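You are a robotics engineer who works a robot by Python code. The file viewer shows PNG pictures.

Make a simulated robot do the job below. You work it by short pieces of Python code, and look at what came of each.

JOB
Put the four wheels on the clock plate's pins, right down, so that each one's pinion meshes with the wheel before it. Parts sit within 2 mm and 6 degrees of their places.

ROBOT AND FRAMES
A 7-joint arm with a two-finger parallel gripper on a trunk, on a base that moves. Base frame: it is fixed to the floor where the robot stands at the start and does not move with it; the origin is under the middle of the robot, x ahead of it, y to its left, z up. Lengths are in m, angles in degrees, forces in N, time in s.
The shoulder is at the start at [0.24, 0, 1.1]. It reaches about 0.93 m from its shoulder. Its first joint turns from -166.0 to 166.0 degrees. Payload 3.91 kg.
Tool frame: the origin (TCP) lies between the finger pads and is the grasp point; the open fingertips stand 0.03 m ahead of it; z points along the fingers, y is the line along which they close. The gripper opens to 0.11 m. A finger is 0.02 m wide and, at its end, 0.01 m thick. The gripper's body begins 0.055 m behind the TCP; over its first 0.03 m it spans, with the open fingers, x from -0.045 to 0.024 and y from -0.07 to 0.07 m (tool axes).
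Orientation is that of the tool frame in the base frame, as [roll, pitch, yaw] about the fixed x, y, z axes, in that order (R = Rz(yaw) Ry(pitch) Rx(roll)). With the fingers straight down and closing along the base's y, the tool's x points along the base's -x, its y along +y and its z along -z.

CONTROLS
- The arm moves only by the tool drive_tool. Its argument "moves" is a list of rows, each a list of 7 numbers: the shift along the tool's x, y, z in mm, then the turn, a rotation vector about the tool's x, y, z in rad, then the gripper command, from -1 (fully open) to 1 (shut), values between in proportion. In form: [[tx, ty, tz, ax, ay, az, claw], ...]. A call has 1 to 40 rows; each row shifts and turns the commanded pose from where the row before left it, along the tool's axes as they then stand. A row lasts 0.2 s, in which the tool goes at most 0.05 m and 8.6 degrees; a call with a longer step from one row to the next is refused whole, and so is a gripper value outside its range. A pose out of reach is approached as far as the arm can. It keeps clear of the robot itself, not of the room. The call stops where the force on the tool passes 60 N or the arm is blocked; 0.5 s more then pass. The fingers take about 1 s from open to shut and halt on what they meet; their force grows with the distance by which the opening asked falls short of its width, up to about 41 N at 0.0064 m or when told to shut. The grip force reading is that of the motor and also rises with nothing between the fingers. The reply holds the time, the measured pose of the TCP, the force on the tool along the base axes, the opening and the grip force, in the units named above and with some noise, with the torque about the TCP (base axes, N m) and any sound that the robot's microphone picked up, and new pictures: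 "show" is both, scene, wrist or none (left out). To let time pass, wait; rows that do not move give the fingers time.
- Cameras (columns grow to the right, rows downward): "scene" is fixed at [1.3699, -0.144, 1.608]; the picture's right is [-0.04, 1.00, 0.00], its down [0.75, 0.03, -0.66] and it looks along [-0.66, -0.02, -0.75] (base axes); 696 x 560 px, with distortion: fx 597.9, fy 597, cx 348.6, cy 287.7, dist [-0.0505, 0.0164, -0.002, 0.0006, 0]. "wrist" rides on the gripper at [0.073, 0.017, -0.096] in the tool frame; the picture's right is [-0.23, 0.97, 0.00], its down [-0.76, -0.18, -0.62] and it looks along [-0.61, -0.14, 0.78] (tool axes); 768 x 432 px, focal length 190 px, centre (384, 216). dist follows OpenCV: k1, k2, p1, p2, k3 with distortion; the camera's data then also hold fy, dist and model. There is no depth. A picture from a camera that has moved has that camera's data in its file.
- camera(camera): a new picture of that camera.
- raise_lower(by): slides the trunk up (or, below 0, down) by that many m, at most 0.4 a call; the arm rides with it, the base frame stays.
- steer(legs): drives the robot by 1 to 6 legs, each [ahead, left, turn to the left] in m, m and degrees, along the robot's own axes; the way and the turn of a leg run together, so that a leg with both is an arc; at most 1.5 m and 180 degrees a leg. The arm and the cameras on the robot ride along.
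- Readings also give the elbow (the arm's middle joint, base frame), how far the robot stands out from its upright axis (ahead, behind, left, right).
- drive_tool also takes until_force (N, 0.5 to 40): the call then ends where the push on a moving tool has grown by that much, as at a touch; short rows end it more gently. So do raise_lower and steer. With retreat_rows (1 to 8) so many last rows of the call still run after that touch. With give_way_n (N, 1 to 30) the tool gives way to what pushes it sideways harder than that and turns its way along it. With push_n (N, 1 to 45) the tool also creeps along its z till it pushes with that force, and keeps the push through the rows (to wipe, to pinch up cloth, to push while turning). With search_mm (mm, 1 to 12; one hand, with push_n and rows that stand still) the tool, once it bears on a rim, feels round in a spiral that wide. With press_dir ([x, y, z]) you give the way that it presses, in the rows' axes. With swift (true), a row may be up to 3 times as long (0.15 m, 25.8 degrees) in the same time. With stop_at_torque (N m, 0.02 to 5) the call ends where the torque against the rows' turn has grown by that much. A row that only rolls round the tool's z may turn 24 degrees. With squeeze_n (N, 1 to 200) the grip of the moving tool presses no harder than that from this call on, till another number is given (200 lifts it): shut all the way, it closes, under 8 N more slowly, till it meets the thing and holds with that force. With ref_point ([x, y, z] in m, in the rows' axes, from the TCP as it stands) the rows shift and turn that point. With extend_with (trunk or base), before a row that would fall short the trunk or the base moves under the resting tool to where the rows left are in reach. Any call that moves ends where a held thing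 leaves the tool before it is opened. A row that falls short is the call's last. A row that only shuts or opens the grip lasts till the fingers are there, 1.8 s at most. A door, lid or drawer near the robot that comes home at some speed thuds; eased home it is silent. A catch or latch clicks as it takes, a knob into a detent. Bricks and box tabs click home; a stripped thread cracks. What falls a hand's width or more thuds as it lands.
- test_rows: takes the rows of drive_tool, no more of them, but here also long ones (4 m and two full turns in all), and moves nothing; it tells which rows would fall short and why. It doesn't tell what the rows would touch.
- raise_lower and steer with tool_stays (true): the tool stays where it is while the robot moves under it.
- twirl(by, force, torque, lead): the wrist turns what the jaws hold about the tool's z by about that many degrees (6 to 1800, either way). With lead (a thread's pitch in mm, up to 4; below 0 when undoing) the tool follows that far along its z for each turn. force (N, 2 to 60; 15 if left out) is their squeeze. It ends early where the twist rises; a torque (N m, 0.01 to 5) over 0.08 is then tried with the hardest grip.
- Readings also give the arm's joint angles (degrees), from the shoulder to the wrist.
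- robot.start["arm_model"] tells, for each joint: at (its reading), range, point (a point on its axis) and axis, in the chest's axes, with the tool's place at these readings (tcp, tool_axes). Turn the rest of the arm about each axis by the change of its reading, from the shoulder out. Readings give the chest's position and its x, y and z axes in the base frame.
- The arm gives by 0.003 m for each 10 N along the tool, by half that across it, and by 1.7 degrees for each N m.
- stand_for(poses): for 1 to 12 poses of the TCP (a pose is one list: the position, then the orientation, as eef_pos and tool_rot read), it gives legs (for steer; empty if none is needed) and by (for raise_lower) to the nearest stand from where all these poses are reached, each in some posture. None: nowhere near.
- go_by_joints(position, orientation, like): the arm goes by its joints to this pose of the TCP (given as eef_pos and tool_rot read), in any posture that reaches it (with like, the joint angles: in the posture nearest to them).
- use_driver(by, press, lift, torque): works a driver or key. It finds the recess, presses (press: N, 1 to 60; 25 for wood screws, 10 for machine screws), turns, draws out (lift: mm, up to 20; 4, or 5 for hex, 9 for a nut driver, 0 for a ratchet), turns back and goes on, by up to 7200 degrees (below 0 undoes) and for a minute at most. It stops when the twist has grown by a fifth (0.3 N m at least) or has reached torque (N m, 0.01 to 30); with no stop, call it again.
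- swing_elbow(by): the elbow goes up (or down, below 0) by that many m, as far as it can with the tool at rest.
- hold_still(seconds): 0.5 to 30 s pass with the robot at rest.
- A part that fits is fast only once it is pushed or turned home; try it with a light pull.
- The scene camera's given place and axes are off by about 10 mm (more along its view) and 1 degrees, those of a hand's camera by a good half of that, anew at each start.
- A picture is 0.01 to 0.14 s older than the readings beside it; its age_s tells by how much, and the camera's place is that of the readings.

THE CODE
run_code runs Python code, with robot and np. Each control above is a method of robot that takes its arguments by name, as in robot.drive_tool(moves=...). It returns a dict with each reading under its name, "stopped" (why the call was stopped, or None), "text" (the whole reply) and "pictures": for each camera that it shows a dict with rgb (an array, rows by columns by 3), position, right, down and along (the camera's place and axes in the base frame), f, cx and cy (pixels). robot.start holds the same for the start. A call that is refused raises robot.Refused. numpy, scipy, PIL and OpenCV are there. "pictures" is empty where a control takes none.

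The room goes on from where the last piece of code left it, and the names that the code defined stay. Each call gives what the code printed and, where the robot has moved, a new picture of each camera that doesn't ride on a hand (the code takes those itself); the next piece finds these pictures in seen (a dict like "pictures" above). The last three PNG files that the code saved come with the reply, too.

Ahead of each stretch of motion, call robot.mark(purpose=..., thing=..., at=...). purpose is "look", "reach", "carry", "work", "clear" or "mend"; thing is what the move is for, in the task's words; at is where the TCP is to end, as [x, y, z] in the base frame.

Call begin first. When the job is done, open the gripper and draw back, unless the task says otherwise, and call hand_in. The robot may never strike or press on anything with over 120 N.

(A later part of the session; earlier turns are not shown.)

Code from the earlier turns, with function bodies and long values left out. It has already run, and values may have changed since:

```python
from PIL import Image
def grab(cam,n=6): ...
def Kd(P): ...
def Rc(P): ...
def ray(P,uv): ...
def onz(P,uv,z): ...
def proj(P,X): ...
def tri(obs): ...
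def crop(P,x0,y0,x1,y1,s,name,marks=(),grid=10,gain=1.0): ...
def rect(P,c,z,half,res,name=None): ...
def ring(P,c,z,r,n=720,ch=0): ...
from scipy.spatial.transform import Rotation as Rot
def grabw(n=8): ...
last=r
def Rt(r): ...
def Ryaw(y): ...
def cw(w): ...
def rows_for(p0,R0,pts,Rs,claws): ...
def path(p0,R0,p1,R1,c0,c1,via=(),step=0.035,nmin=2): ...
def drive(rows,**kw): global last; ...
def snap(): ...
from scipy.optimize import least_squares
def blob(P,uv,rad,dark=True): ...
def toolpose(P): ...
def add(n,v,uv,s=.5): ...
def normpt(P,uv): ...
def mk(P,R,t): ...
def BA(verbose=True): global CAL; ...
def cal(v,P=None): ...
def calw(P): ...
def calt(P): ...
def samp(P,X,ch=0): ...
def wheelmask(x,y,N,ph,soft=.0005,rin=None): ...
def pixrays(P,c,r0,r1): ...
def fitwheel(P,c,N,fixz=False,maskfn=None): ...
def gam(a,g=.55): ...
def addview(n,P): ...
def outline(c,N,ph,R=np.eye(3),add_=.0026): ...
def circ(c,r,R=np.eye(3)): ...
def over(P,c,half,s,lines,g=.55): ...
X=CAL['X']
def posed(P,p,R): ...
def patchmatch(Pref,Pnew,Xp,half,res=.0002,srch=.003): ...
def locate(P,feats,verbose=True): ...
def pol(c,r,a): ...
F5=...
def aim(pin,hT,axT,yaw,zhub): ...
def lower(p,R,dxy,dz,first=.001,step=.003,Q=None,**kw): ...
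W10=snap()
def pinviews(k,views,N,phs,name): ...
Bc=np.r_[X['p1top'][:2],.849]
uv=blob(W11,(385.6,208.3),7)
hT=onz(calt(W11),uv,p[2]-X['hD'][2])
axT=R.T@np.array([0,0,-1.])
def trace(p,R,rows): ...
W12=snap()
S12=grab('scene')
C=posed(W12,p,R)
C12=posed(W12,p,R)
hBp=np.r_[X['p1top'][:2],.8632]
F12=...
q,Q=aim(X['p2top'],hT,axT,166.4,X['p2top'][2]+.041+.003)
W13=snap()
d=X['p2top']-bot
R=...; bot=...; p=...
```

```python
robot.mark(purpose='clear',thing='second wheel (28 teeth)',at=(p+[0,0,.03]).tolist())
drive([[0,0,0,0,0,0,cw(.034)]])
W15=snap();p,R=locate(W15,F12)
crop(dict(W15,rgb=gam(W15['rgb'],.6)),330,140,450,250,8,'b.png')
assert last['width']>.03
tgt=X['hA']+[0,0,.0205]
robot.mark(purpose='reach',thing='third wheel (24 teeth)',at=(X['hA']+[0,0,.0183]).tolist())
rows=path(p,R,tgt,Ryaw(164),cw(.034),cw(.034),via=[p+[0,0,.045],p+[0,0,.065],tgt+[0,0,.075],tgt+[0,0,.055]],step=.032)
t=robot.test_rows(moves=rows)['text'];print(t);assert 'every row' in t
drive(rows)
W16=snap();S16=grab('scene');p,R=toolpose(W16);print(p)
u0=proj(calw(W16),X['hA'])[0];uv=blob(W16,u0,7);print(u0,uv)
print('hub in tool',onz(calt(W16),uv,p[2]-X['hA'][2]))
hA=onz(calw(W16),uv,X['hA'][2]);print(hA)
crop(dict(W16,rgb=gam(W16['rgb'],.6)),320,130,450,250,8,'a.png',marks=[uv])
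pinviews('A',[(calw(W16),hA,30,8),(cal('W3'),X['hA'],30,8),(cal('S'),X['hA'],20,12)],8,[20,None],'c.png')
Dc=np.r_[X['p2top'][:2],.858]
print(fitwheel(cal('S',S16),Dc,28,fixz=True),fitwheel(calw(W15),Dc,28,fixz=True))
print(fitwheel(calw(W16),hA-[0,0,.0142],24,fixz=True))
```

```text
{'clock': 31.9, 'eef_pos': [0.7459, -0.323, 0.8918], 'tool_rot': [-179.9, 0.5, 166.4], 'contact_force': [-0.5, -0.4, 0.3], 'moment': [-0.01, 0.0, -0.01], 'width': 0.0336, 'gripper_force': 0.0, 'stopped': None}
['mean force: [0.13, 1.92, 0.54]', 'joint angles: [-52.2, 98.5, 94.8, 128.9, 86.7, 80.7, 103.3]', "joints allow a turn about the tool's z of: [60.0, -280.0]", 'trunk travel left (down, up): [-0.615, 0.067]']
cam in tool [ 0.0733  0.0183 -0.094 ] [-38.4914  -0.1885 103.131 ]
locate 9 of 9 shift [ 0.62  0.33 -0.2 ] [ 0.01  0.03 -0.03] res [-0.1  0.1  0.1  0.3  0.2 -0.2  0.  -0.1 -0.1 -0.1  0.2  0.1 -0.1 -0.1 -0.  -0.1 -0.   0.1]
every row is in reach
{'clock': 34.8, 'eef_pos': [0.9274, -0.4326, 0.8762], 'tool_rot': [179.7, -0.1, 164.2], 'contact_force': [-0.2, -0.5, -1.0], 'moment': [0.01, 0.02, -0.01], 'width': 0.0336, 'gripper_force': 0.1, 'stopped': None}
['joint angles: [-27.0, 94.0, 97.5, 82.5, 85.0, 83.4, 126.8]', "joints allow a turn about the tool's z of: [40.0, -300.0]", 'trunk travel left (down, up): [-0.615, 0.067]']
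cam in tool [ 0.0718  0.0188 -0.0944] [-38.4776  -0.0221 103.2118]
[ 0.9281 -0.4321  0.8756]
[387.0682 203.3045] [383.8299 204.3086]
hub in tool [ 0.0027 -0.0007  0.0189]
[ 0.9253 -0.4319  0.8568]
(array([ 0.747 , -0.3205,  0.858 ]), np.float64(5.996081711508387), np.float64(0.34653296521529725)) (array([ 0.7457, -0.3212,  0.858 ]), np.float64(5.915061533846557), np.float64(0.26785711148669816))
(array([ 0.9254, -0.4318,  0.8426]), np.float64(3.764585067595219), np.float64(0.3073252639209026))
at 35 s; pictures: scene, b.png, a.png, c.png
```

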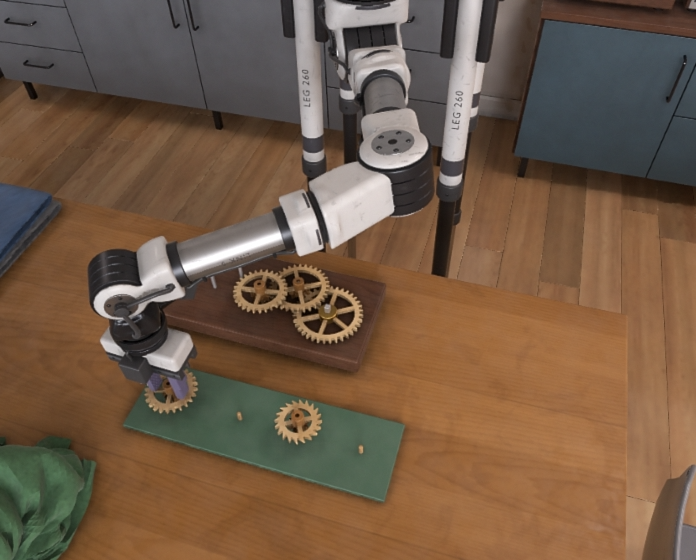

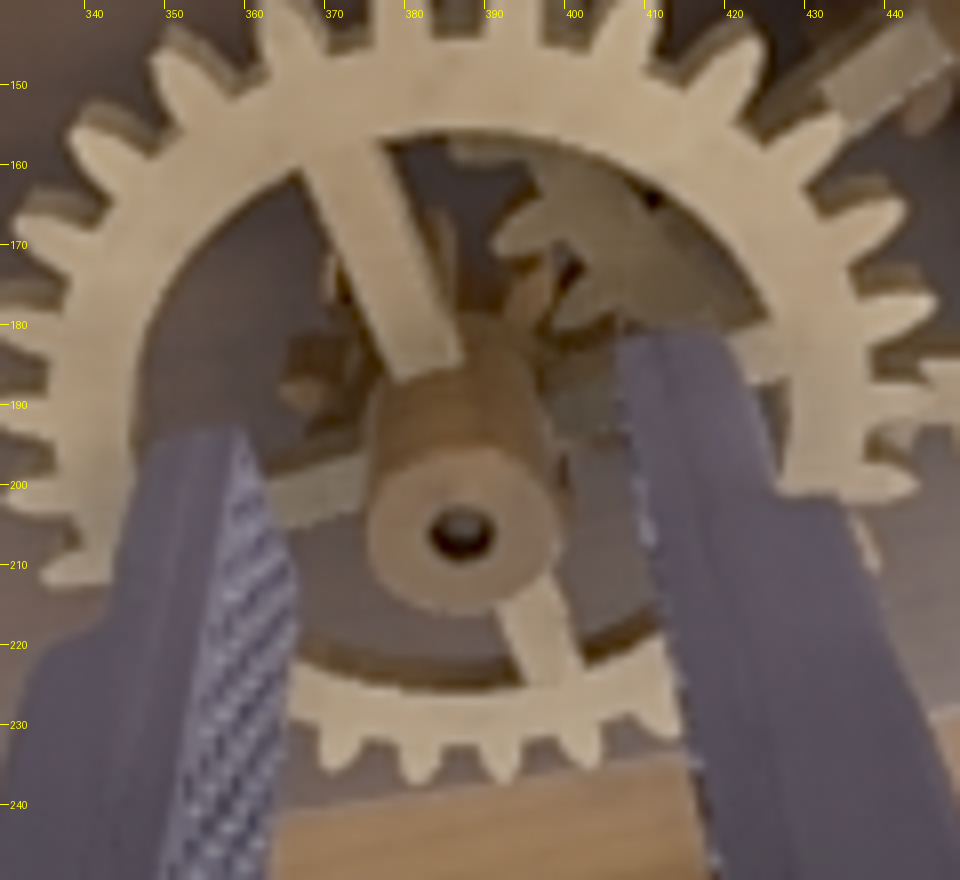

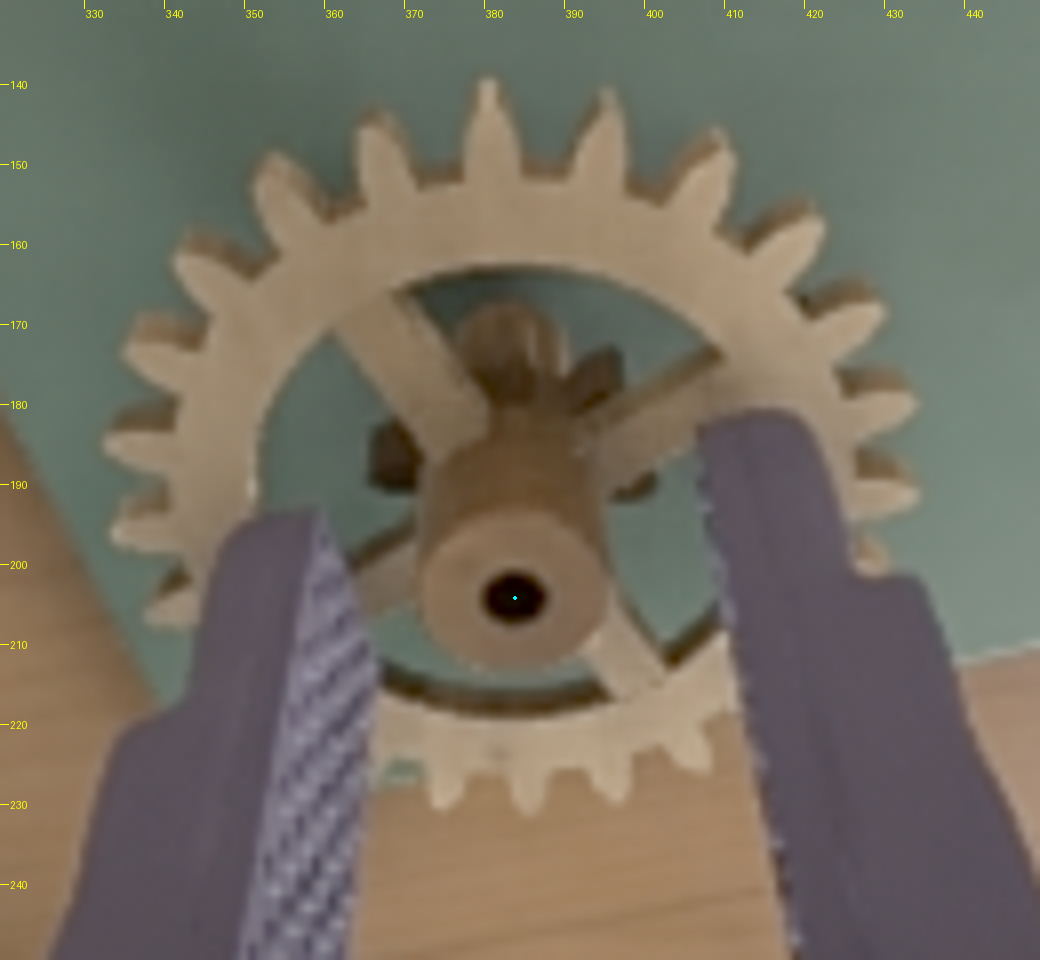

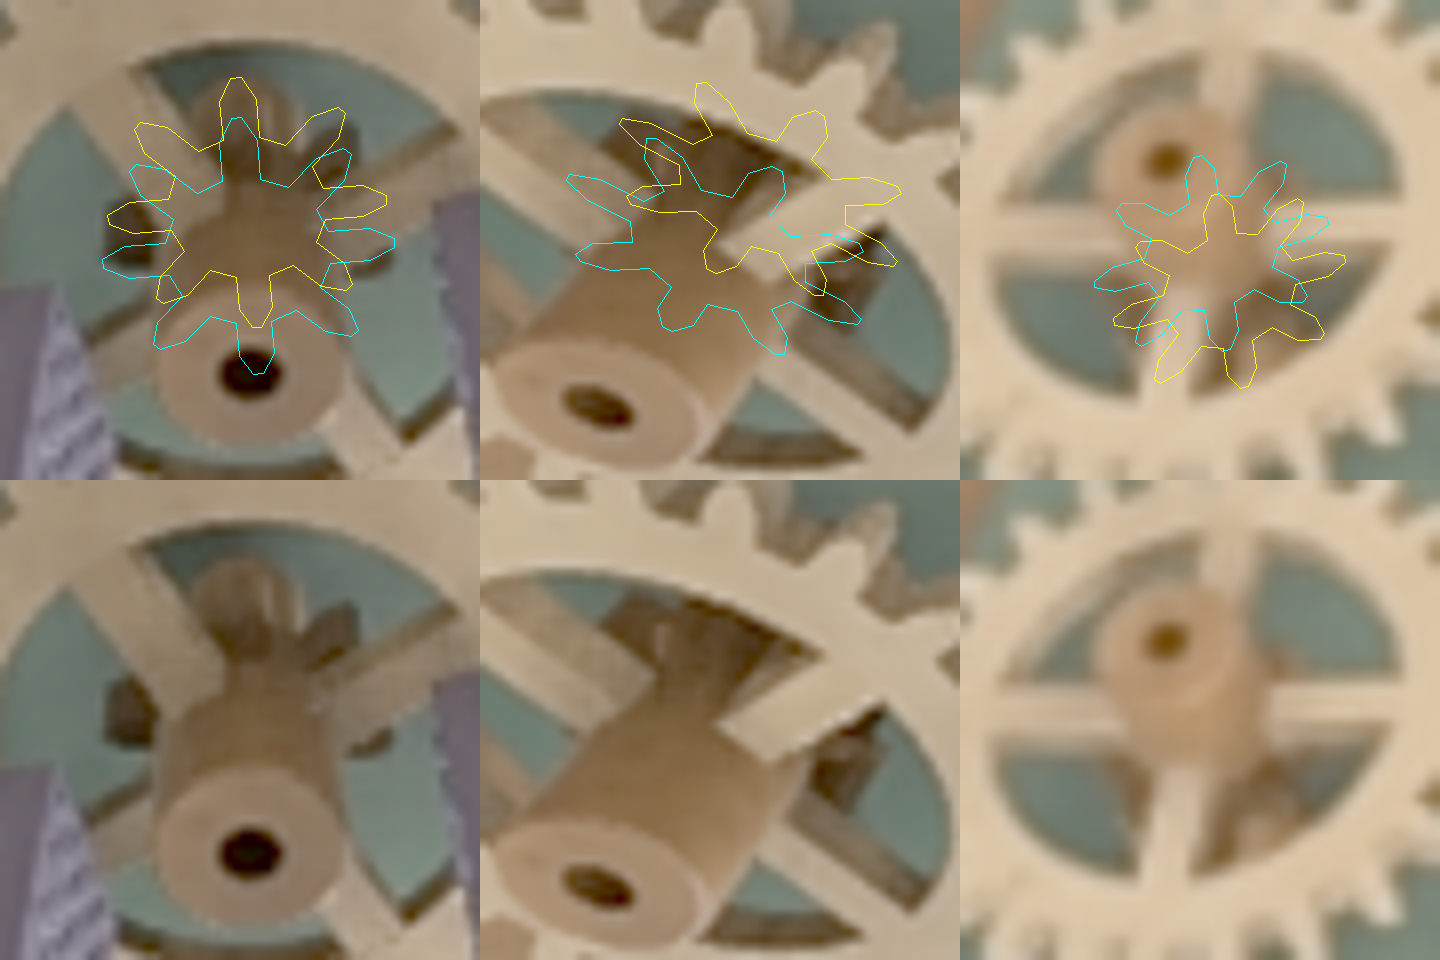

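```python
for u,dz in [((396.6,173.2),.03),((365.8,183.7),.03),((365.5,189.3),.021),((401.8,189.8),.021)]:
    d=onz(calw(W16),u,hA[2]-dz)-hA;print(np.degrees(np.arctan2(d[1],d[0]))%45,np.hypot(*d[:2]))
drive([[2.2,-0.6,0.5,0,0,0,cw(.028)],[0,0,0,0,0,0,1]],squeeze_n=32)
W17=snap();p,R=toolpose(W17);print(p)
uv=blob(W17,(385.6,207.5),7);print(uv)
hT=onz(calt(W17),uv,p[2]-X['hA'][2]);axT=R.T@np.array([0,0,-1.]);print('hub in tool',hT,axT)
print(fitwheel(calw(W17),hA-[0,0,.0142],24,fixz=True))
h=p+R@hT
Image.fromarray(np.hstack([over(calw(Wx),hh-[0,0,.02],35,10,[(circ(hh,.009),'cyan'),(circ(hh-[0,0,.05],.0055),'red'),(outline(hh-[0,0,.03],8,14,add_=.0024),'yellow')]) for Wx,hh in ((W16,hA),(W17,h))])).save('a.png')
```

```text
12.263548923760155 0.014058486187708172
15.21670104351908 0.014515788650077908
15.601839893016361 0.01418883376348807
13.247174652125103 0.014476265047380674
{'clock': 36.1, 'eef_pos': [0.9248, -0.4316, 0.8757], 'tool_rot': [179.8, -0.1, 164.2], 'contact_force': [-0.2, 1.0, 1.1], 'moment': [0.04, 0.04, 0.01], 'width': 0.0167, 'gripper_force': 28.7, 'stopped': None}
['joint angles: [-27.5, 94.1, 97.5, 83.4, 85.1, 83.3, 126.3]', "joints allow a turn about the tool's z of: [40.0, -300.0]", 'trunk travel left (down, up): [-0.615, 0.067]']
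cam in tool [ 0.0731  0.0179 -0.0947] [-38.4795   0.1485 103.23  ]
[ 0.9248 -0.4313  0.8753]
[385.9088 207.7418]
hub in tool [-0.0003  0.0001  0.0185] [-0.0023 -0.005   1.    ]
(array([ 0.9252, -0.4313,  0.8426]), np.float64(3.197537490883242), np.float64(0.2676955348410307))
at 36 s; pictures: scene, a.png
```

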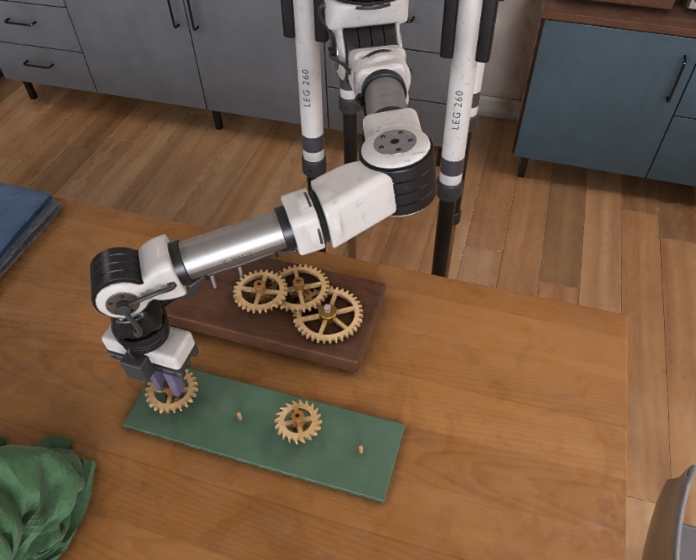

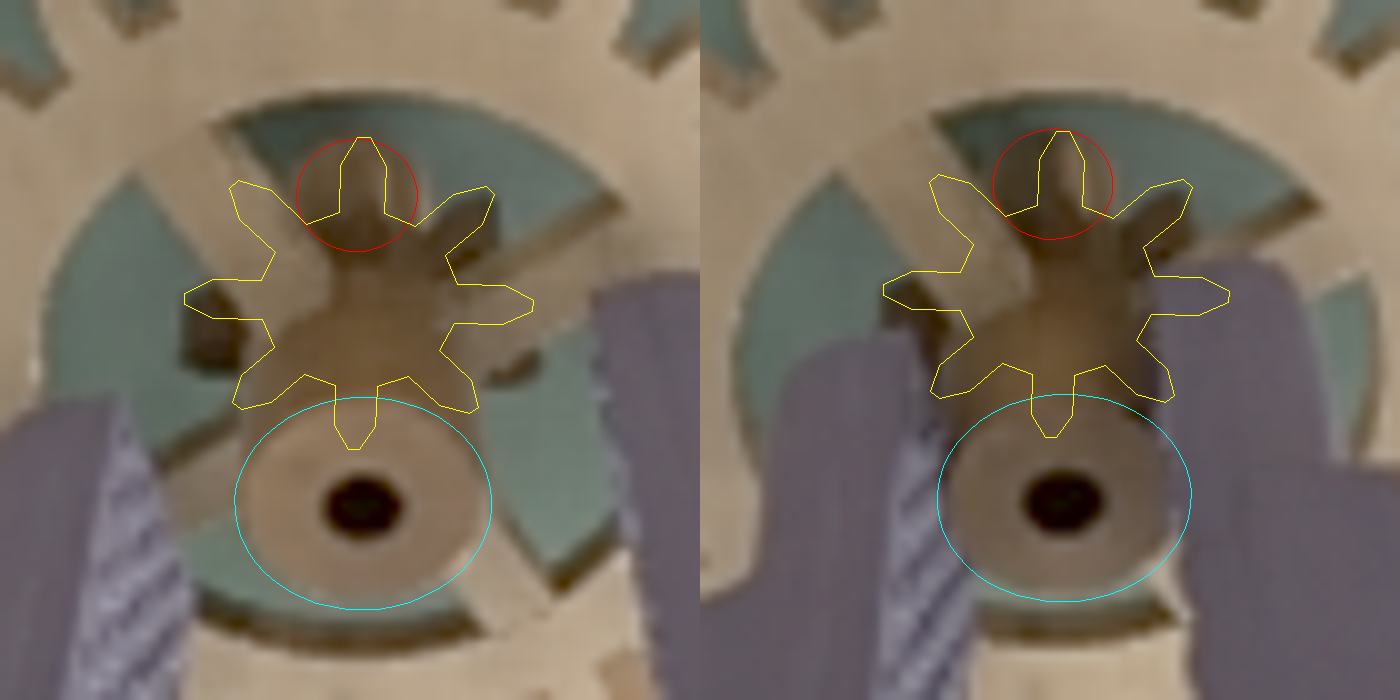

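```python
def locate(P,feats,verbose=True):
    p0,R0=toolpose(P);x=np.zeros(6)
    for it in range(2):
        Pn=posed(P,p0+x[3:],Rot.from_rotvec(x[:3]).as_matrix()@R0);ob=[]
        for Pref,Xp,half in feats:
            uv,sc=patchmatch(Pref,Pn,np.array(Xp),half,srch=.004)
            if sc>.85: ob.append((np.array(Xp),uv,sc))
        def f(x):
            Q=posed(P,p0+x[3:],Rot.from_rotvec(x[:3]).as_matrix()@R0)
            return np.r_[np.concatenate([(proj(Q,a)[0]-b)/.2 for a,b,_ in ob]+[[]]),x[:3]/.002,x[3:]/.001]
        s=least_squares(f,x,x_scale=.001,loss='soft_l1',f_scale=1.5);x=s.x
    if verbose: print('locate',len(ob),'of',len(feats),'shift',(s.x[3:]*1000).round(2),np.degrees(s.x[:3]).round(2),'res',(s.fun[:-6]*.2).round(1))
    return p0+s.x[3:],Rot.from_rotvec(s.x[:3]).as_matrix()@R0
q,Q=aim(X['p3top'],hT,axT,174.9,X['p3top'][2]+.05+.008)
robot.mark(purpose='carry',thing='third wheel (24 teeth)',at=[float(q[0]),float(q[1]),0.8998])
rows=path(p,R,q,Q,1,1,via=[p+[0,0,.05],p+[0,0,.085],p+[0,0,.115],q+[0,0,.04]],step=.03)
t=robot.test_rows(moves=rows)['text'];print(t);assert 'every row' in t
drive(rows)
W18=snap();S18=grab('scene')
F=[f for f in F12 if not np.allclose(f[1],X['p3top'])]
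p,R=locate(W18,F);print(p,blob(W18,uv,7))
bot=p+R@(hT+axT*.05);print('pin-bottom',X['p3top']-bot,'axis',R@axT)
C18=posed(W18,p,R);hDp=np.r_[X['p2top'][:2],.8722]
Image.fromarray(over(C18,bot,75,8,[(circ(X['p3b'],.003),'cyan'),(circ(np.r_[X['p4top'][:2],.8313],.003),'cyan'),(circ(X['p4top'],.003),'cyan'),(circ(hDp,.009),'cyan'),(circ(bot,.0055),'red')],g=.6)).save('a.png')
Image.fromarray(over(cal('S',S18),bot,50,10,[(circ(p+R@hT,.009),'cyan'),(circ(bot,.0055),'cyan')],g=.7)).save('b.png')
```

```text
every row is in reach
{'clock': 39.8, 'eef_pos': [0.7085, -0.3575, 0.953], 'tool_rot': [180.0, -0.2, 175.0], 'contact_force': [-0.9, -0.4, -0.1], 'moment': [-0.01, -0.03, 0.01], 'width': 0.0167, 'gripper_force': 29.0, 'stopped': None}
['joint angles: [-47.1, 104.2, 86.4, 130.3, 76.5, 83.7, 88.0]', "joints allow a turn about the tool's z of: [80.0, -260.0]", 'trunk travel left (down, up): [-0.615, 0.067]']
cam in tool [ 0.0716  0.0165 -0.095 ] [-38.4905   0.0736 103.1171]
locate 6 of 8 shift [ 0.25  1.2  -0.54] [ 0.2  -0.03  0.06] res [-0.1  0.3 -0.1 -0.2  0.1  0.2  0.2 -0.1  0.1 -0.2 -0.2 -0. ]
[ 0.7094 -0.3567  0.9522] [385.8331 207.7946]
pin-bottom [-0.0004 -0.0023 -0.0063] axis [-0.0017 -0.0004 -1.    ]
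at 40 s; pictures: scene, a.png, b.png
```

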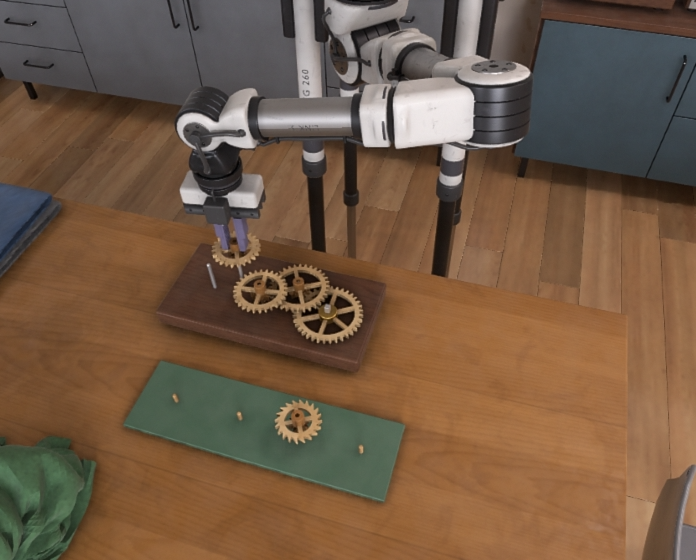

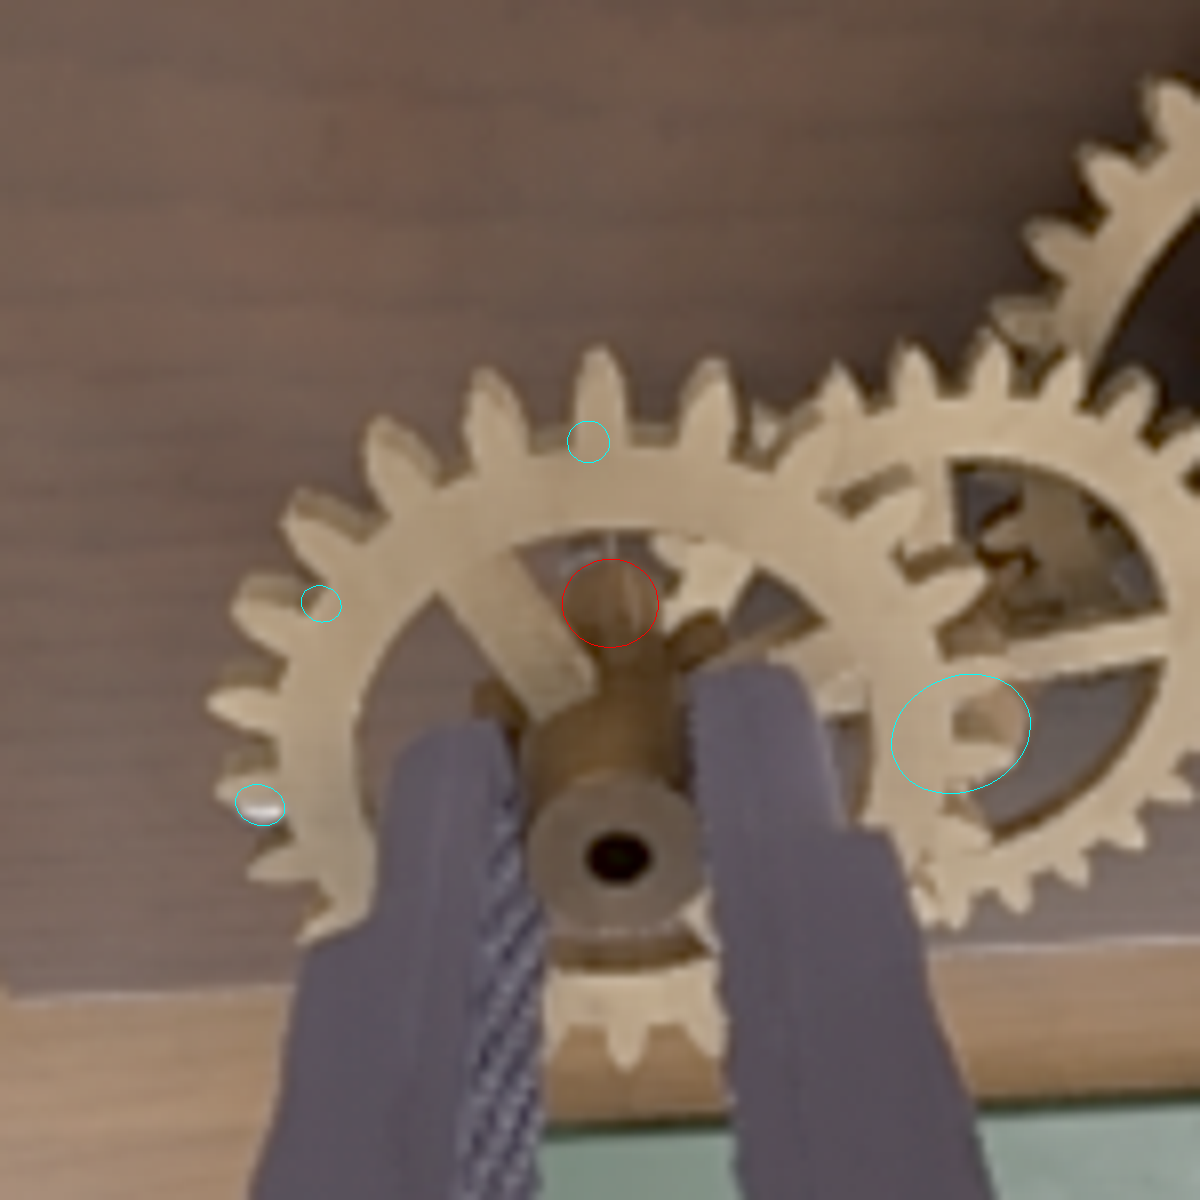

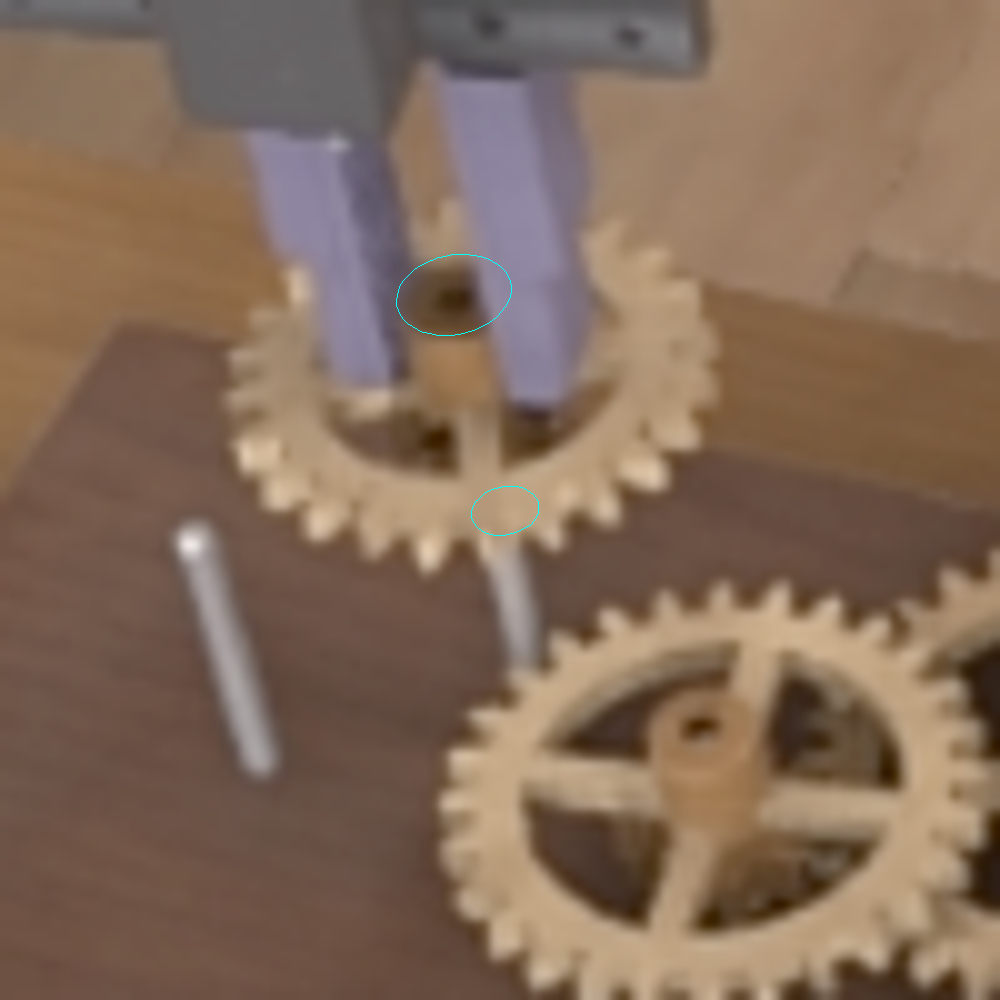

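```python
F18=[(C18,X['gtop'],.005),(C18,X['cNL'],.012),(C18,X['cFL'],.012),(C18,hBp,.008)]+[(C18,pol(Bc,.042,a),.011) for a in (150,190,230)]+[(C18,pol(Dc,.036,a),.009) for a in (30,80,130)]
d=X['p3top']-bot
drive(rows_for(p,R,[p+[-.0004,-.0014,-.001],p+[-.0006,-.002,-.003]],[R,R],[1,1]))
W19=snap();p,R=locate(W19,F18)
bot=p+R@(hT+axT*.05);d=X['p3top']-bot;print('pin-bottom',d,'axis',R@axT)
if np.hypot(*d[:2])<.0013:
    lower(p,R,d[:2]*.8+[.0004,.0003],bot[2]-.8313+.002,first=.0005,until_force=7)
    W20=snap();p,R=locate(W20,F18);S20=grab('scene')
    bot=p+R@(hT+axT*.05);print('pinbase-bottom',X['p3b']-bot,'axis',R@axT,blob(W20,uv,7))
    crop(W20,270,90,540,280,5,'a.png',gain=1.4)
```

```text
{'clock': 40.6, 'eef_pos': [0.7091, -0.3592, 0.952], 'tool_rot': [180.0, -0.2, 175.0], 'contact_force': [-0.1, -0.2, -0.6], 'moment': [0.0, -0.01, -0.03], 'width': 0.0167, 'gripper_force': 29.0, 'stopped': None}
['joint angles: [-46.8, 104.2, 86.5, 130.3, 76.6, 83.6, 87.7]', "joints allow a turn about the tool's z of: [80.0, -260.0]", 'trunk travel left (down, up): [-0.615, 0.067]']
cam in tool [ 0.0727  0.0183 -0.0953] [-38.4363   0.065  103.172 ]
locate 10 of 10 shift [-0.82  0.71 -1.03] [ 0.09 -0.04  0.05] res [ 0.1  0.  -0.  -0.   0.1  0.  -0.   0.1 -0.1 -0.   0.  -0.1 -0.  -0.1  0.   0.  -0.   0.  -0.1 -0. ]
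pin-bottom [ 0.0006 -0.0009 -0.005 ] axis [-0.0019 -0.0023 -1.    ]
{'clock': 43.9, 'eef_pos': [0.7078, -0.3584, 0.9205], 'tool_rot': [-179.9, -0.3, 174.9], 'contact_force': [-2.9, -0.2, -2.1], 'moment': [-0.02, 0.01, 0.02], 'width': 0.0166, 'gripper_force': 28.7, 'stopped': "stopped in row 14: the force on the tool changed by as much as was asked; the commanded pose now lies on the row's line, as far along as the tool got"}
['joint angles: [-46.1, 102.1, 91.1, 131.0, 81.1, 81.1, 87.0]', "joints allow a turn about the tool's z of: [80.0, -260.0]", 'trunk travel left (down, up): [-0.615, 0.067]', "stopped in row 14: the force on the tool changed by as much as was asked; the commanded pose now lies on the row's line, as far along as the tool got"]
cam in tool [ 0.0716  0.0171 -0.0946] [-38.39    -0.0305 103.133 ]
locate 10 of 10 shift [ 0.21  0.04 -0.78] [ 0.08 -0.08  0.05] res [ 0.1  0.1 -0.1 -0.   0.1  0.1  0.1 -0.1 -0.1  0.   0.1  0.  -0.1 -0.  -0.  -0.1 -0.   0.1 -0.  -0. ]
pinbase-bottom [ 0.0005 -0.0002 -0.0193] axis [-0.0037 -0.0048 -1.    ] [385.8399 207.9676]
at 44 s; pictures: scene, a.png
```

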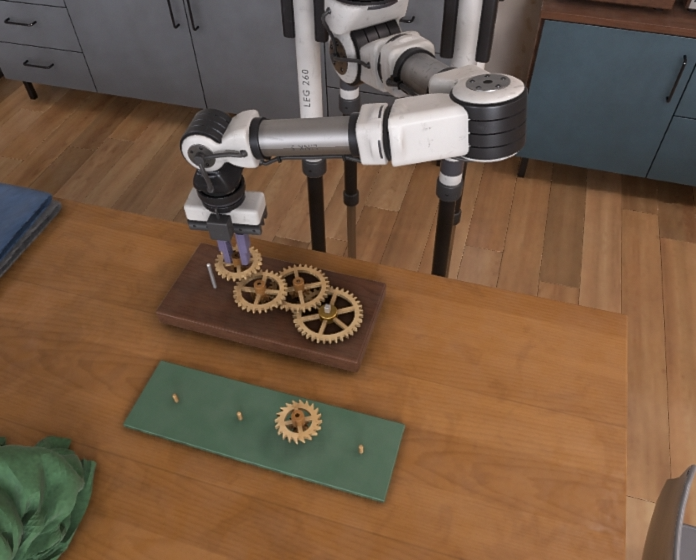

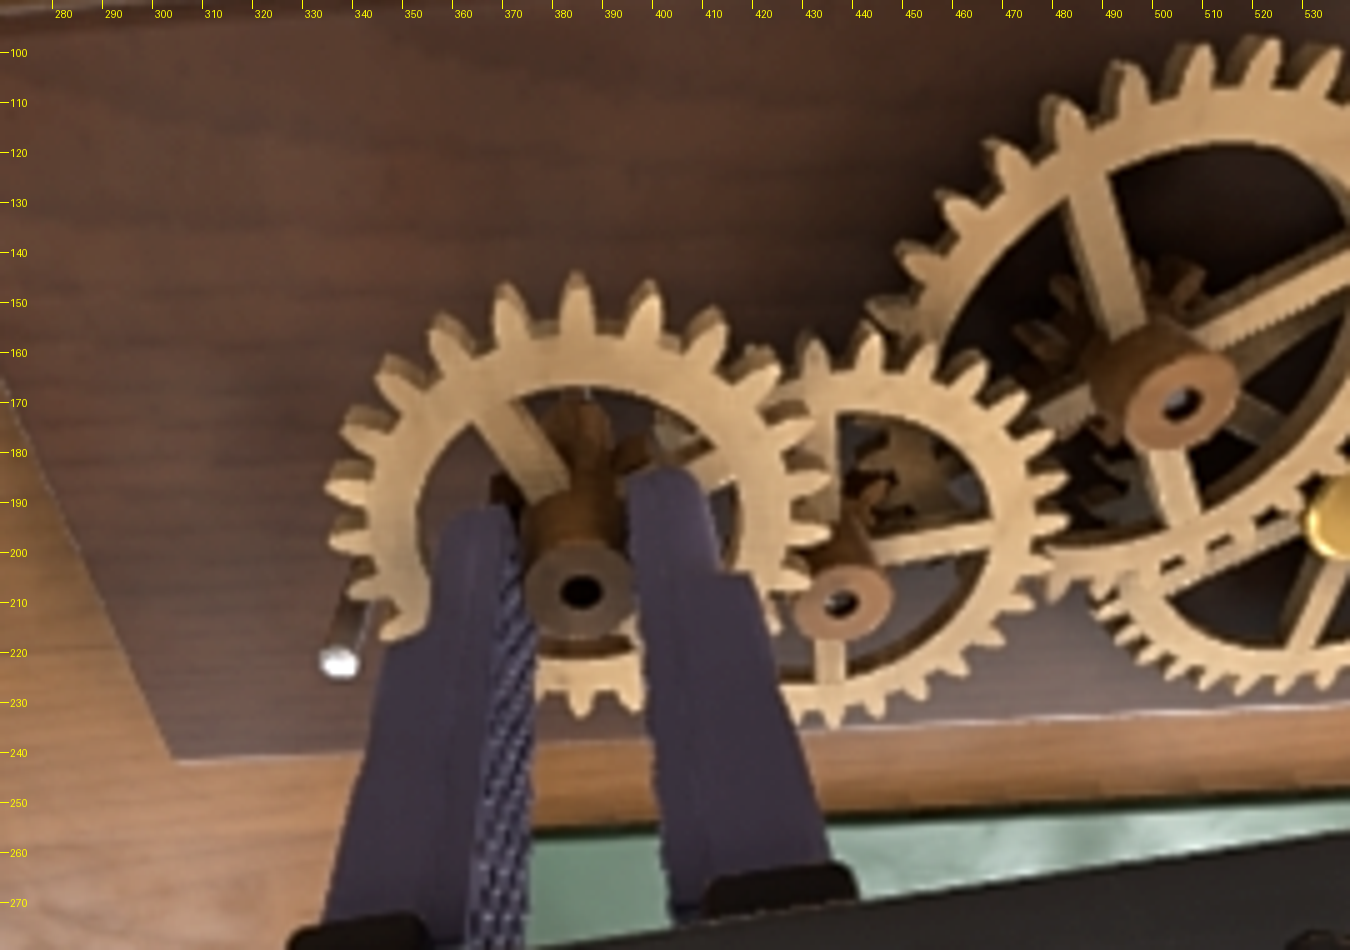

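```python
lower(p,R,[-.0007,0],bot[2]-.8313+.002,first=.001,until_force=8)
W21=snap();p,R=locate(W21,F18);S21=grab('scene')
bot=p+R@(hT+axT*.05);print('pinbase-bottom',X['p3b']-bot,'axis',R@axT,blob(W21,uv,7))
crop(W21,270,90,540,280,5,'a.png',gain=1.4)
```

```text
{'clock': 45.8, 'eef_pos': [0.7075, -0.3588, 0.9017], 'tool_rot': [-180.0, 0.0, 174.9], 'contact_force': [-1.1, -4.0, 0.3], 'moment': [-0.11, -0.01, 0.01], 'width': 0.0166, 'gripper_force': 29.0, 'stopped': None}
['joint angles: [-45.6, 101.1, 93.9, 131.5, 84.2, 79.8, 86.0]', "joints allow a turn about the tool's z of: [80.0, -260.0]", 'trunk travel left (down, up): [-0.615, 0.067]']
cam in tool [ 0.0723  0.018  -0.0953] [-38.6074   0.0048 103.1132]
locate 10 of 10 shift [-0.1   0.15 -1.02] [ 0.06 -0.02  0.08] res [ 0.   0.1 -0.  -0.1  0.   0.1  0.3  0.  -0.1  0.   0.1 -0.  -0.2 -0.  -0.1 -0.1  0.   0.  -0.  -0.1]
pinbase-bottom [ 0.0009 -0.0005 -0.0007] axis [ 0.0025 -0.0041 -1.    ] [385.9151 208.7063]
at 46 s; pictures: scene, a.png
```

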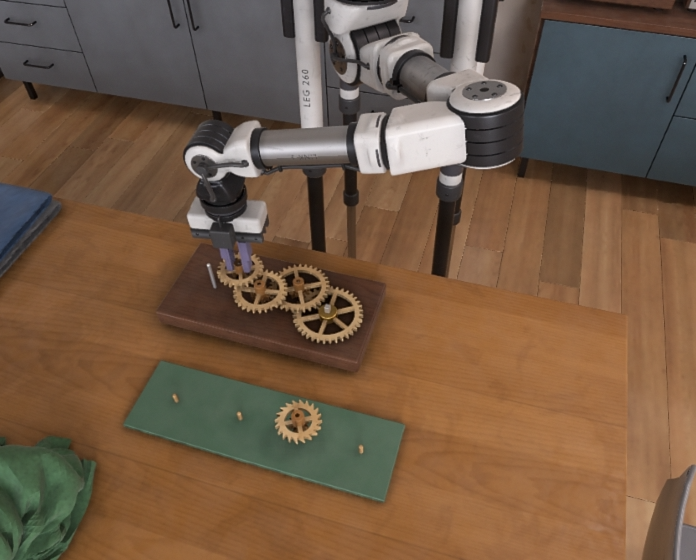

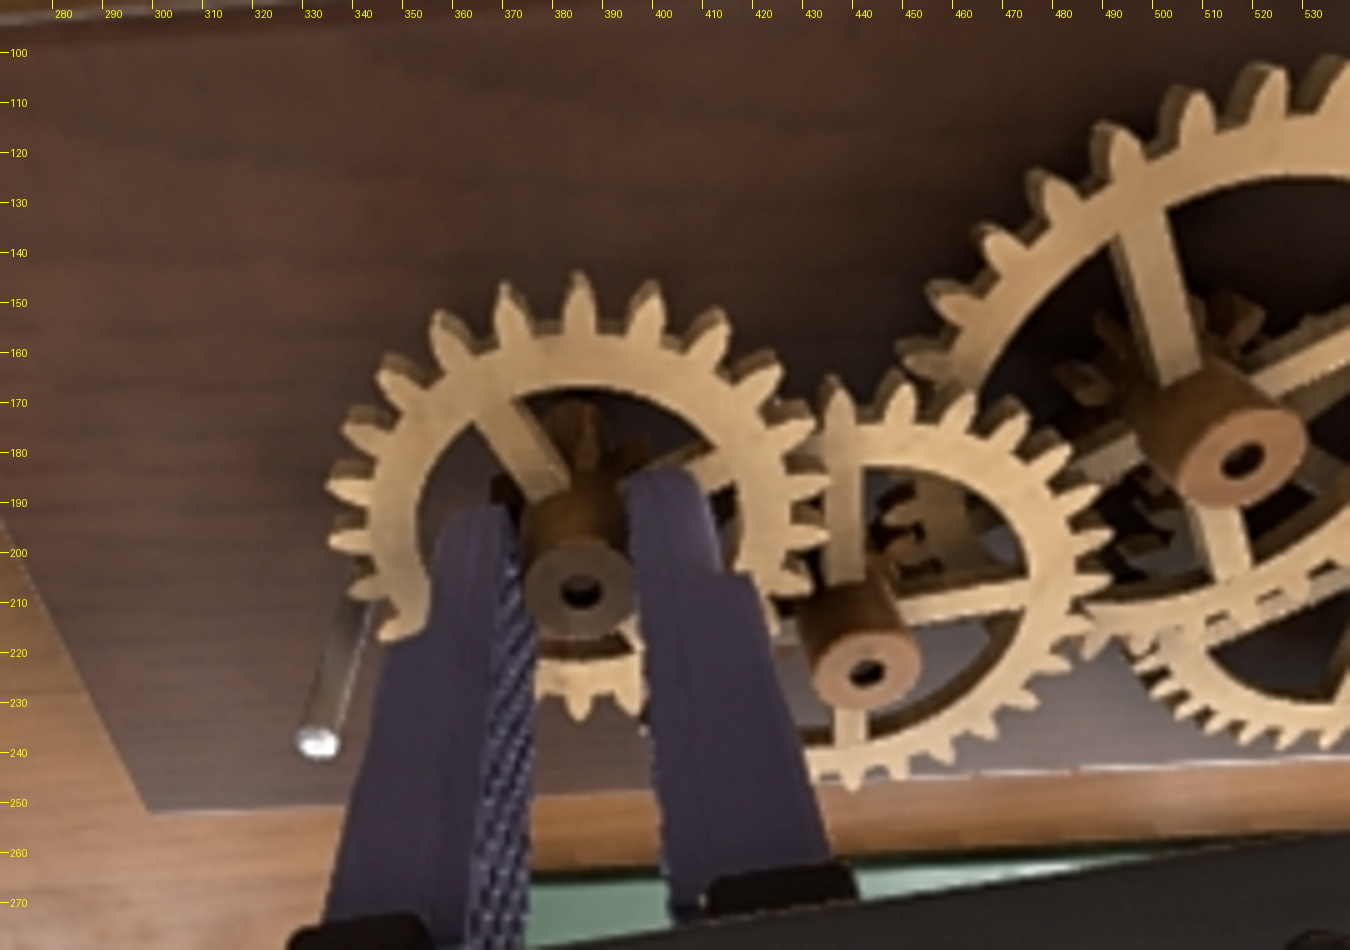

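```python
lower(p,R,[-.0002,-.0006],.005,first=.001,step=.001,until_force=6)
W22=snap();p,R=locate(W22,F18)
bot=p+R@(hT+axT*.05);print('pinbase-bottom',X['p3b']-bot,'axis',R@axT,blob(W22,uv,7))
pinviews('C',[(cal('W2'),X['hC'],24,10),(cal('W3'),X['hC'],40,6),(calw(W10),onz(calw(W10),blob(W10,proj(calw(W10),X['hC'])[0],9),X['hC'][2]),30,8)],8,[20,None],'c.png')
```

```text
{'clock': 47.0, 'eef_pos': [0.7076, -0.3592, 0.9017], 'tool_rot': [179.7, -0.1, 174.9], 'contact_force': [0.5, -0.2, 0.9], 'moment': [-0.01, -0.05, 0.01], 'width': 0.0166, 'gripper_force': 28.9, 'stopped': "stopped in row 3: the force on the tool changed by as much as was asked; the commanded pose now lies on the row's line, as far along as the tool got"}
['joint angles: [-45.4, 101.1, 94.0, 131.3, 84.0, 80.0, 86.0]', "joints allow a turn about the tool's z of: [80.0, -260.0]", 'trunk travel left (down, up): [-0.615, 0.067]', "stopped in row 3: the force on the tool changed by as much as was asked; the commanded pose now lies on the row's line, as far along as the tool got"]
cam in tool [ 0.0729  0.018  -0.0951] [-38.5232  -0.0748 103.0873]
locate 10 of 10 shift [ 0.22  0.2  -0.8 ] [ 0.03 -0.04  0.06] res [ 0.   0.1  0.  -0.   0.   0.1  0.3  0.  -0.1  0.   0.1 -0.  -0.2 -0.  -0.1 -0.1  0.   0.  -0.  -0.1]
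pinbase-bottom [ 0.001  -0.0004 -0.0008] axis [ 0.0005  0.0004 -1.    ] [385.9275 208.6415]
at 47 s; pictures: scene, c.png
```

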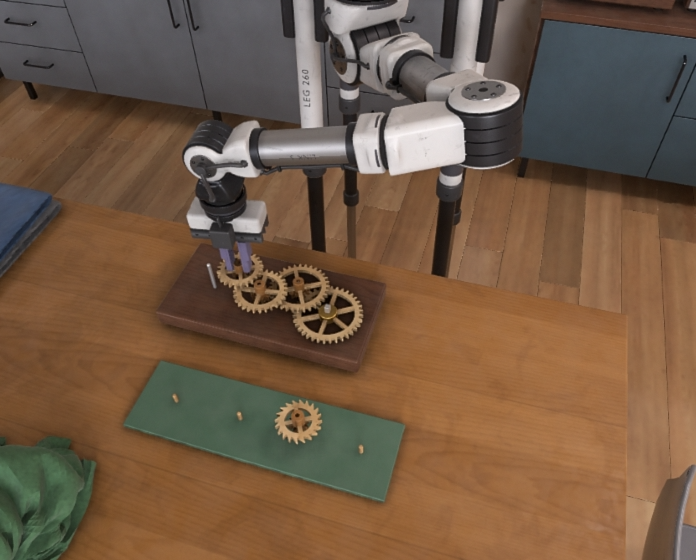

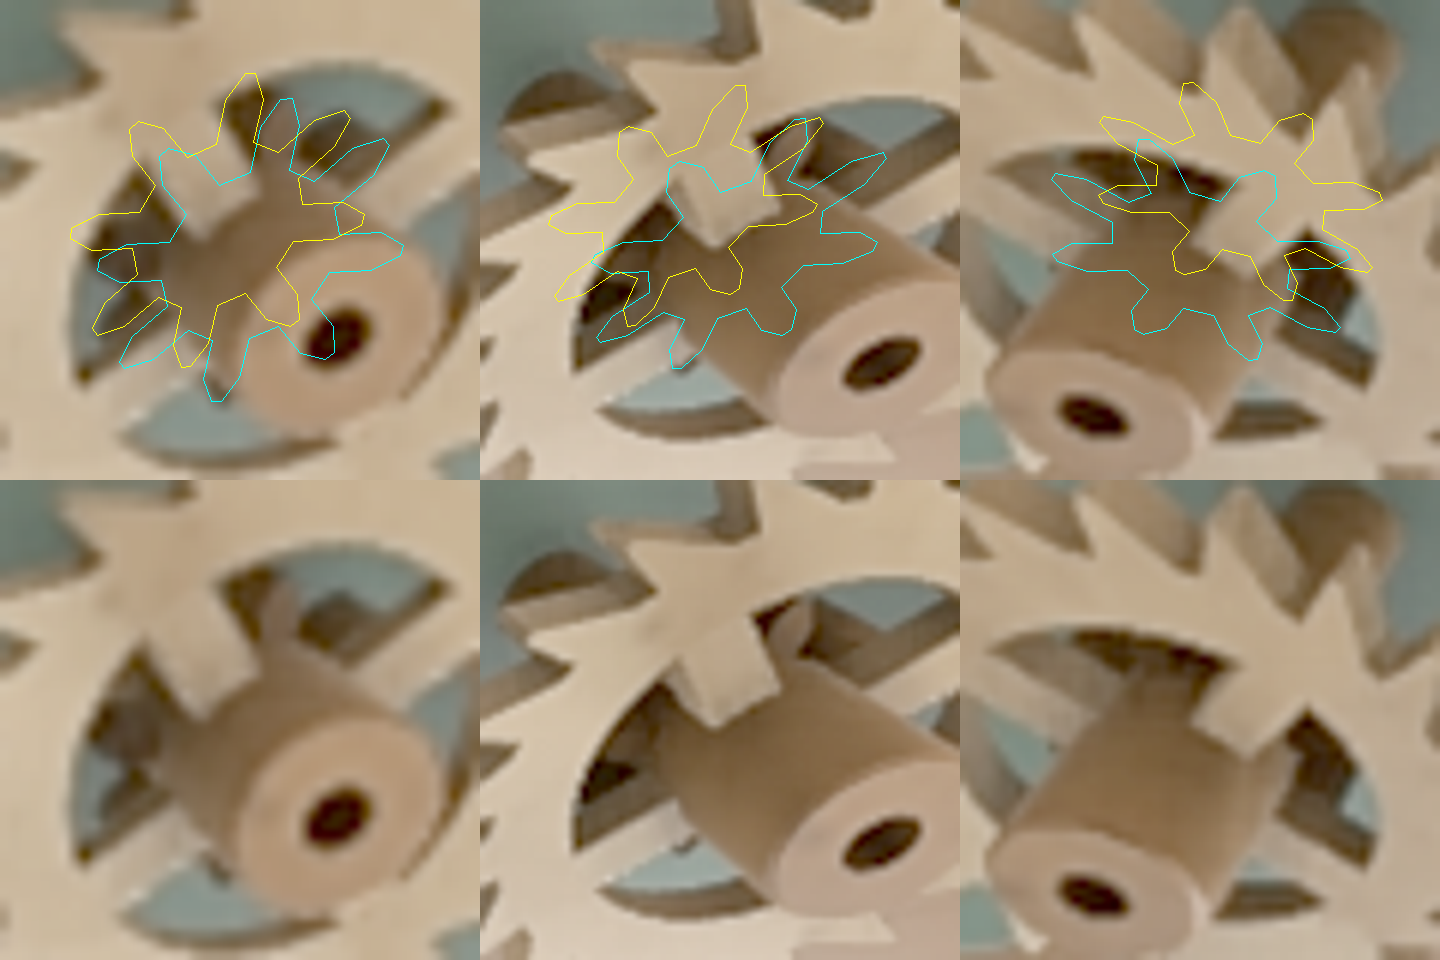

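```python
robot.mark(purpose='clear',thing='third wheel (24 teeth)',at=(p+[0,0,.03]).tolist())
drive([[0,0,0,0,0,0,cw(.034)]])
W23=snap();p,R=locate(W23,F18);C23=posed(W23,p,R)
crop(dict(W23,rgb=gam(W23['rgb'],.6)),320,135,460,255,8,'b.png')
assert last['width']>.03
tgt=X['hC']+[-.001,0,.0205]
robot.mark(purpose='reach',thing='fourth wheel (escape wheel)',at=(X['hC']+[0,0,.0183]).tolist())
rows=path(p,R,tgt,Ryaw(166),cw(.034),cw(.034),via=[p+[0,0,.045],p+[0,0,.065],tgt+[0,0,.075],tgt+[0,0,.055]],step=.035)
t=robot.test_rows(moves=rows)['text'];print(t);assert 'every row' in t
drive(rows)
W24=snap();S24=grab('scene');p,R=toolpose(W24);print(p)
u0=proj(calw(W24),X['hC'])[0];uv=blob(W24,u0,7);print(u0,uv)
print('hub in tool',onz(calt(W24),uv,p[2]-X['hC'][2]))
hC=onz(calw(W24),uv,X['hC'][2]);print(hC)
crop(dict(W24,rgb=gam(W24['rgb'],.6)),320,130,450,250,8,'a.png',marks=[uv])
Image.fromarray(over(calw(W24),hC-[0,0,.02],35,12,[(circ(hC,.009),'cyan'),(circ(hC-[0,0,.059],.0055),'red'),(outline(hC-[0,0,.021],8,21,add_=.0024),'cyan'),(outline(hC-[0,0,.03],8,21,add_=.0024),'yellow')])).save('c.png')
Ac=np.r_[X['p3top'][:2],.8675]
print(fitwheel(cal('S',S24),Ac,24,fixz=True),fitwheel(C23,Ac,24,fixz=True))
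```

```text
{'clock': 47.7, 'eef_pos': [0.7083, -0.3597, 0.9013], 'tool_rot': [179.7, -0.1, 174.9], 'contact_force': [-0.4, 0.3, -1.0], 'moment': [0.03, -0.03, -0.01], 'width': 0.0334, 'gripper_force': 0.0, 'stopped': None}
['mean force: [-0.07, 0.61, -0.08]', 'joint angles: [-45.1, 101.2, 94.0, 131.2, 84.0, 80.0, 85.9]', "joints allow a turn about the tool's z of: [80.0, -260.0]", 'trunk travel left (down, up): [-0.615, 0.067]']
cam in tool [ 0.0724  0.0174 -0.0949] [-38.623   -0.0845 103.1834]
locate 10 of 10 shift [-0.65 -0.11 -0.31] [ 0.05 -0.    0.1 ] res [-0.   0.2 -0.  -0.1 -0.   0.1  0.4 -0.  -0.1 -0.   0.1 -0.  -0.3  0.   0.  -0.2  0.1  0.  -0.1 -0.1]
every row is in reach
{'clock': 51.2, 'eef_pos': [0.9738, -0.2362, 0.885], 'tool_rot': [-179.9, 0.0, 165.7], 'contact_force': [0.9, 0.5, 0.2], 'moment': [0.0, -0.01, -0.01], 'width': 0.0334, 'gripper_force': 0.1, 'stopped': None}
['joint angles: [-49.5, 94.3, 96.0, 87.0, 85.3, 84.1, 143.1]', "joints allow a turn about the tool's z of: [20.0, -330.0]", 'trunk travel left (down, up): [-0.615, 0.067]']
cam in tool [ 0.0731  0.0178 -0.0945] [-38.6122  -0.0251 103.235 ]
[ 0.9738 -0.236   0.8845]
[385.7021 208.4837] [384.6043 207.9666]
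hub in tool [-0.0011 -0.001   0.0198]
[ 0.9746 -0.2373  0.8648]
(array([ 0.7086, -0.3585,  0.8675]), np.float64(11.74685141965929), np.float64(0.3168981836086068)) (array([ 0.7079, -0.3586,  0.8675]), np.float64(11.909724198192512), np.float64(0.3067118515662298))
at 51 s; pictures: scene, b.png, a.png, c.png
```

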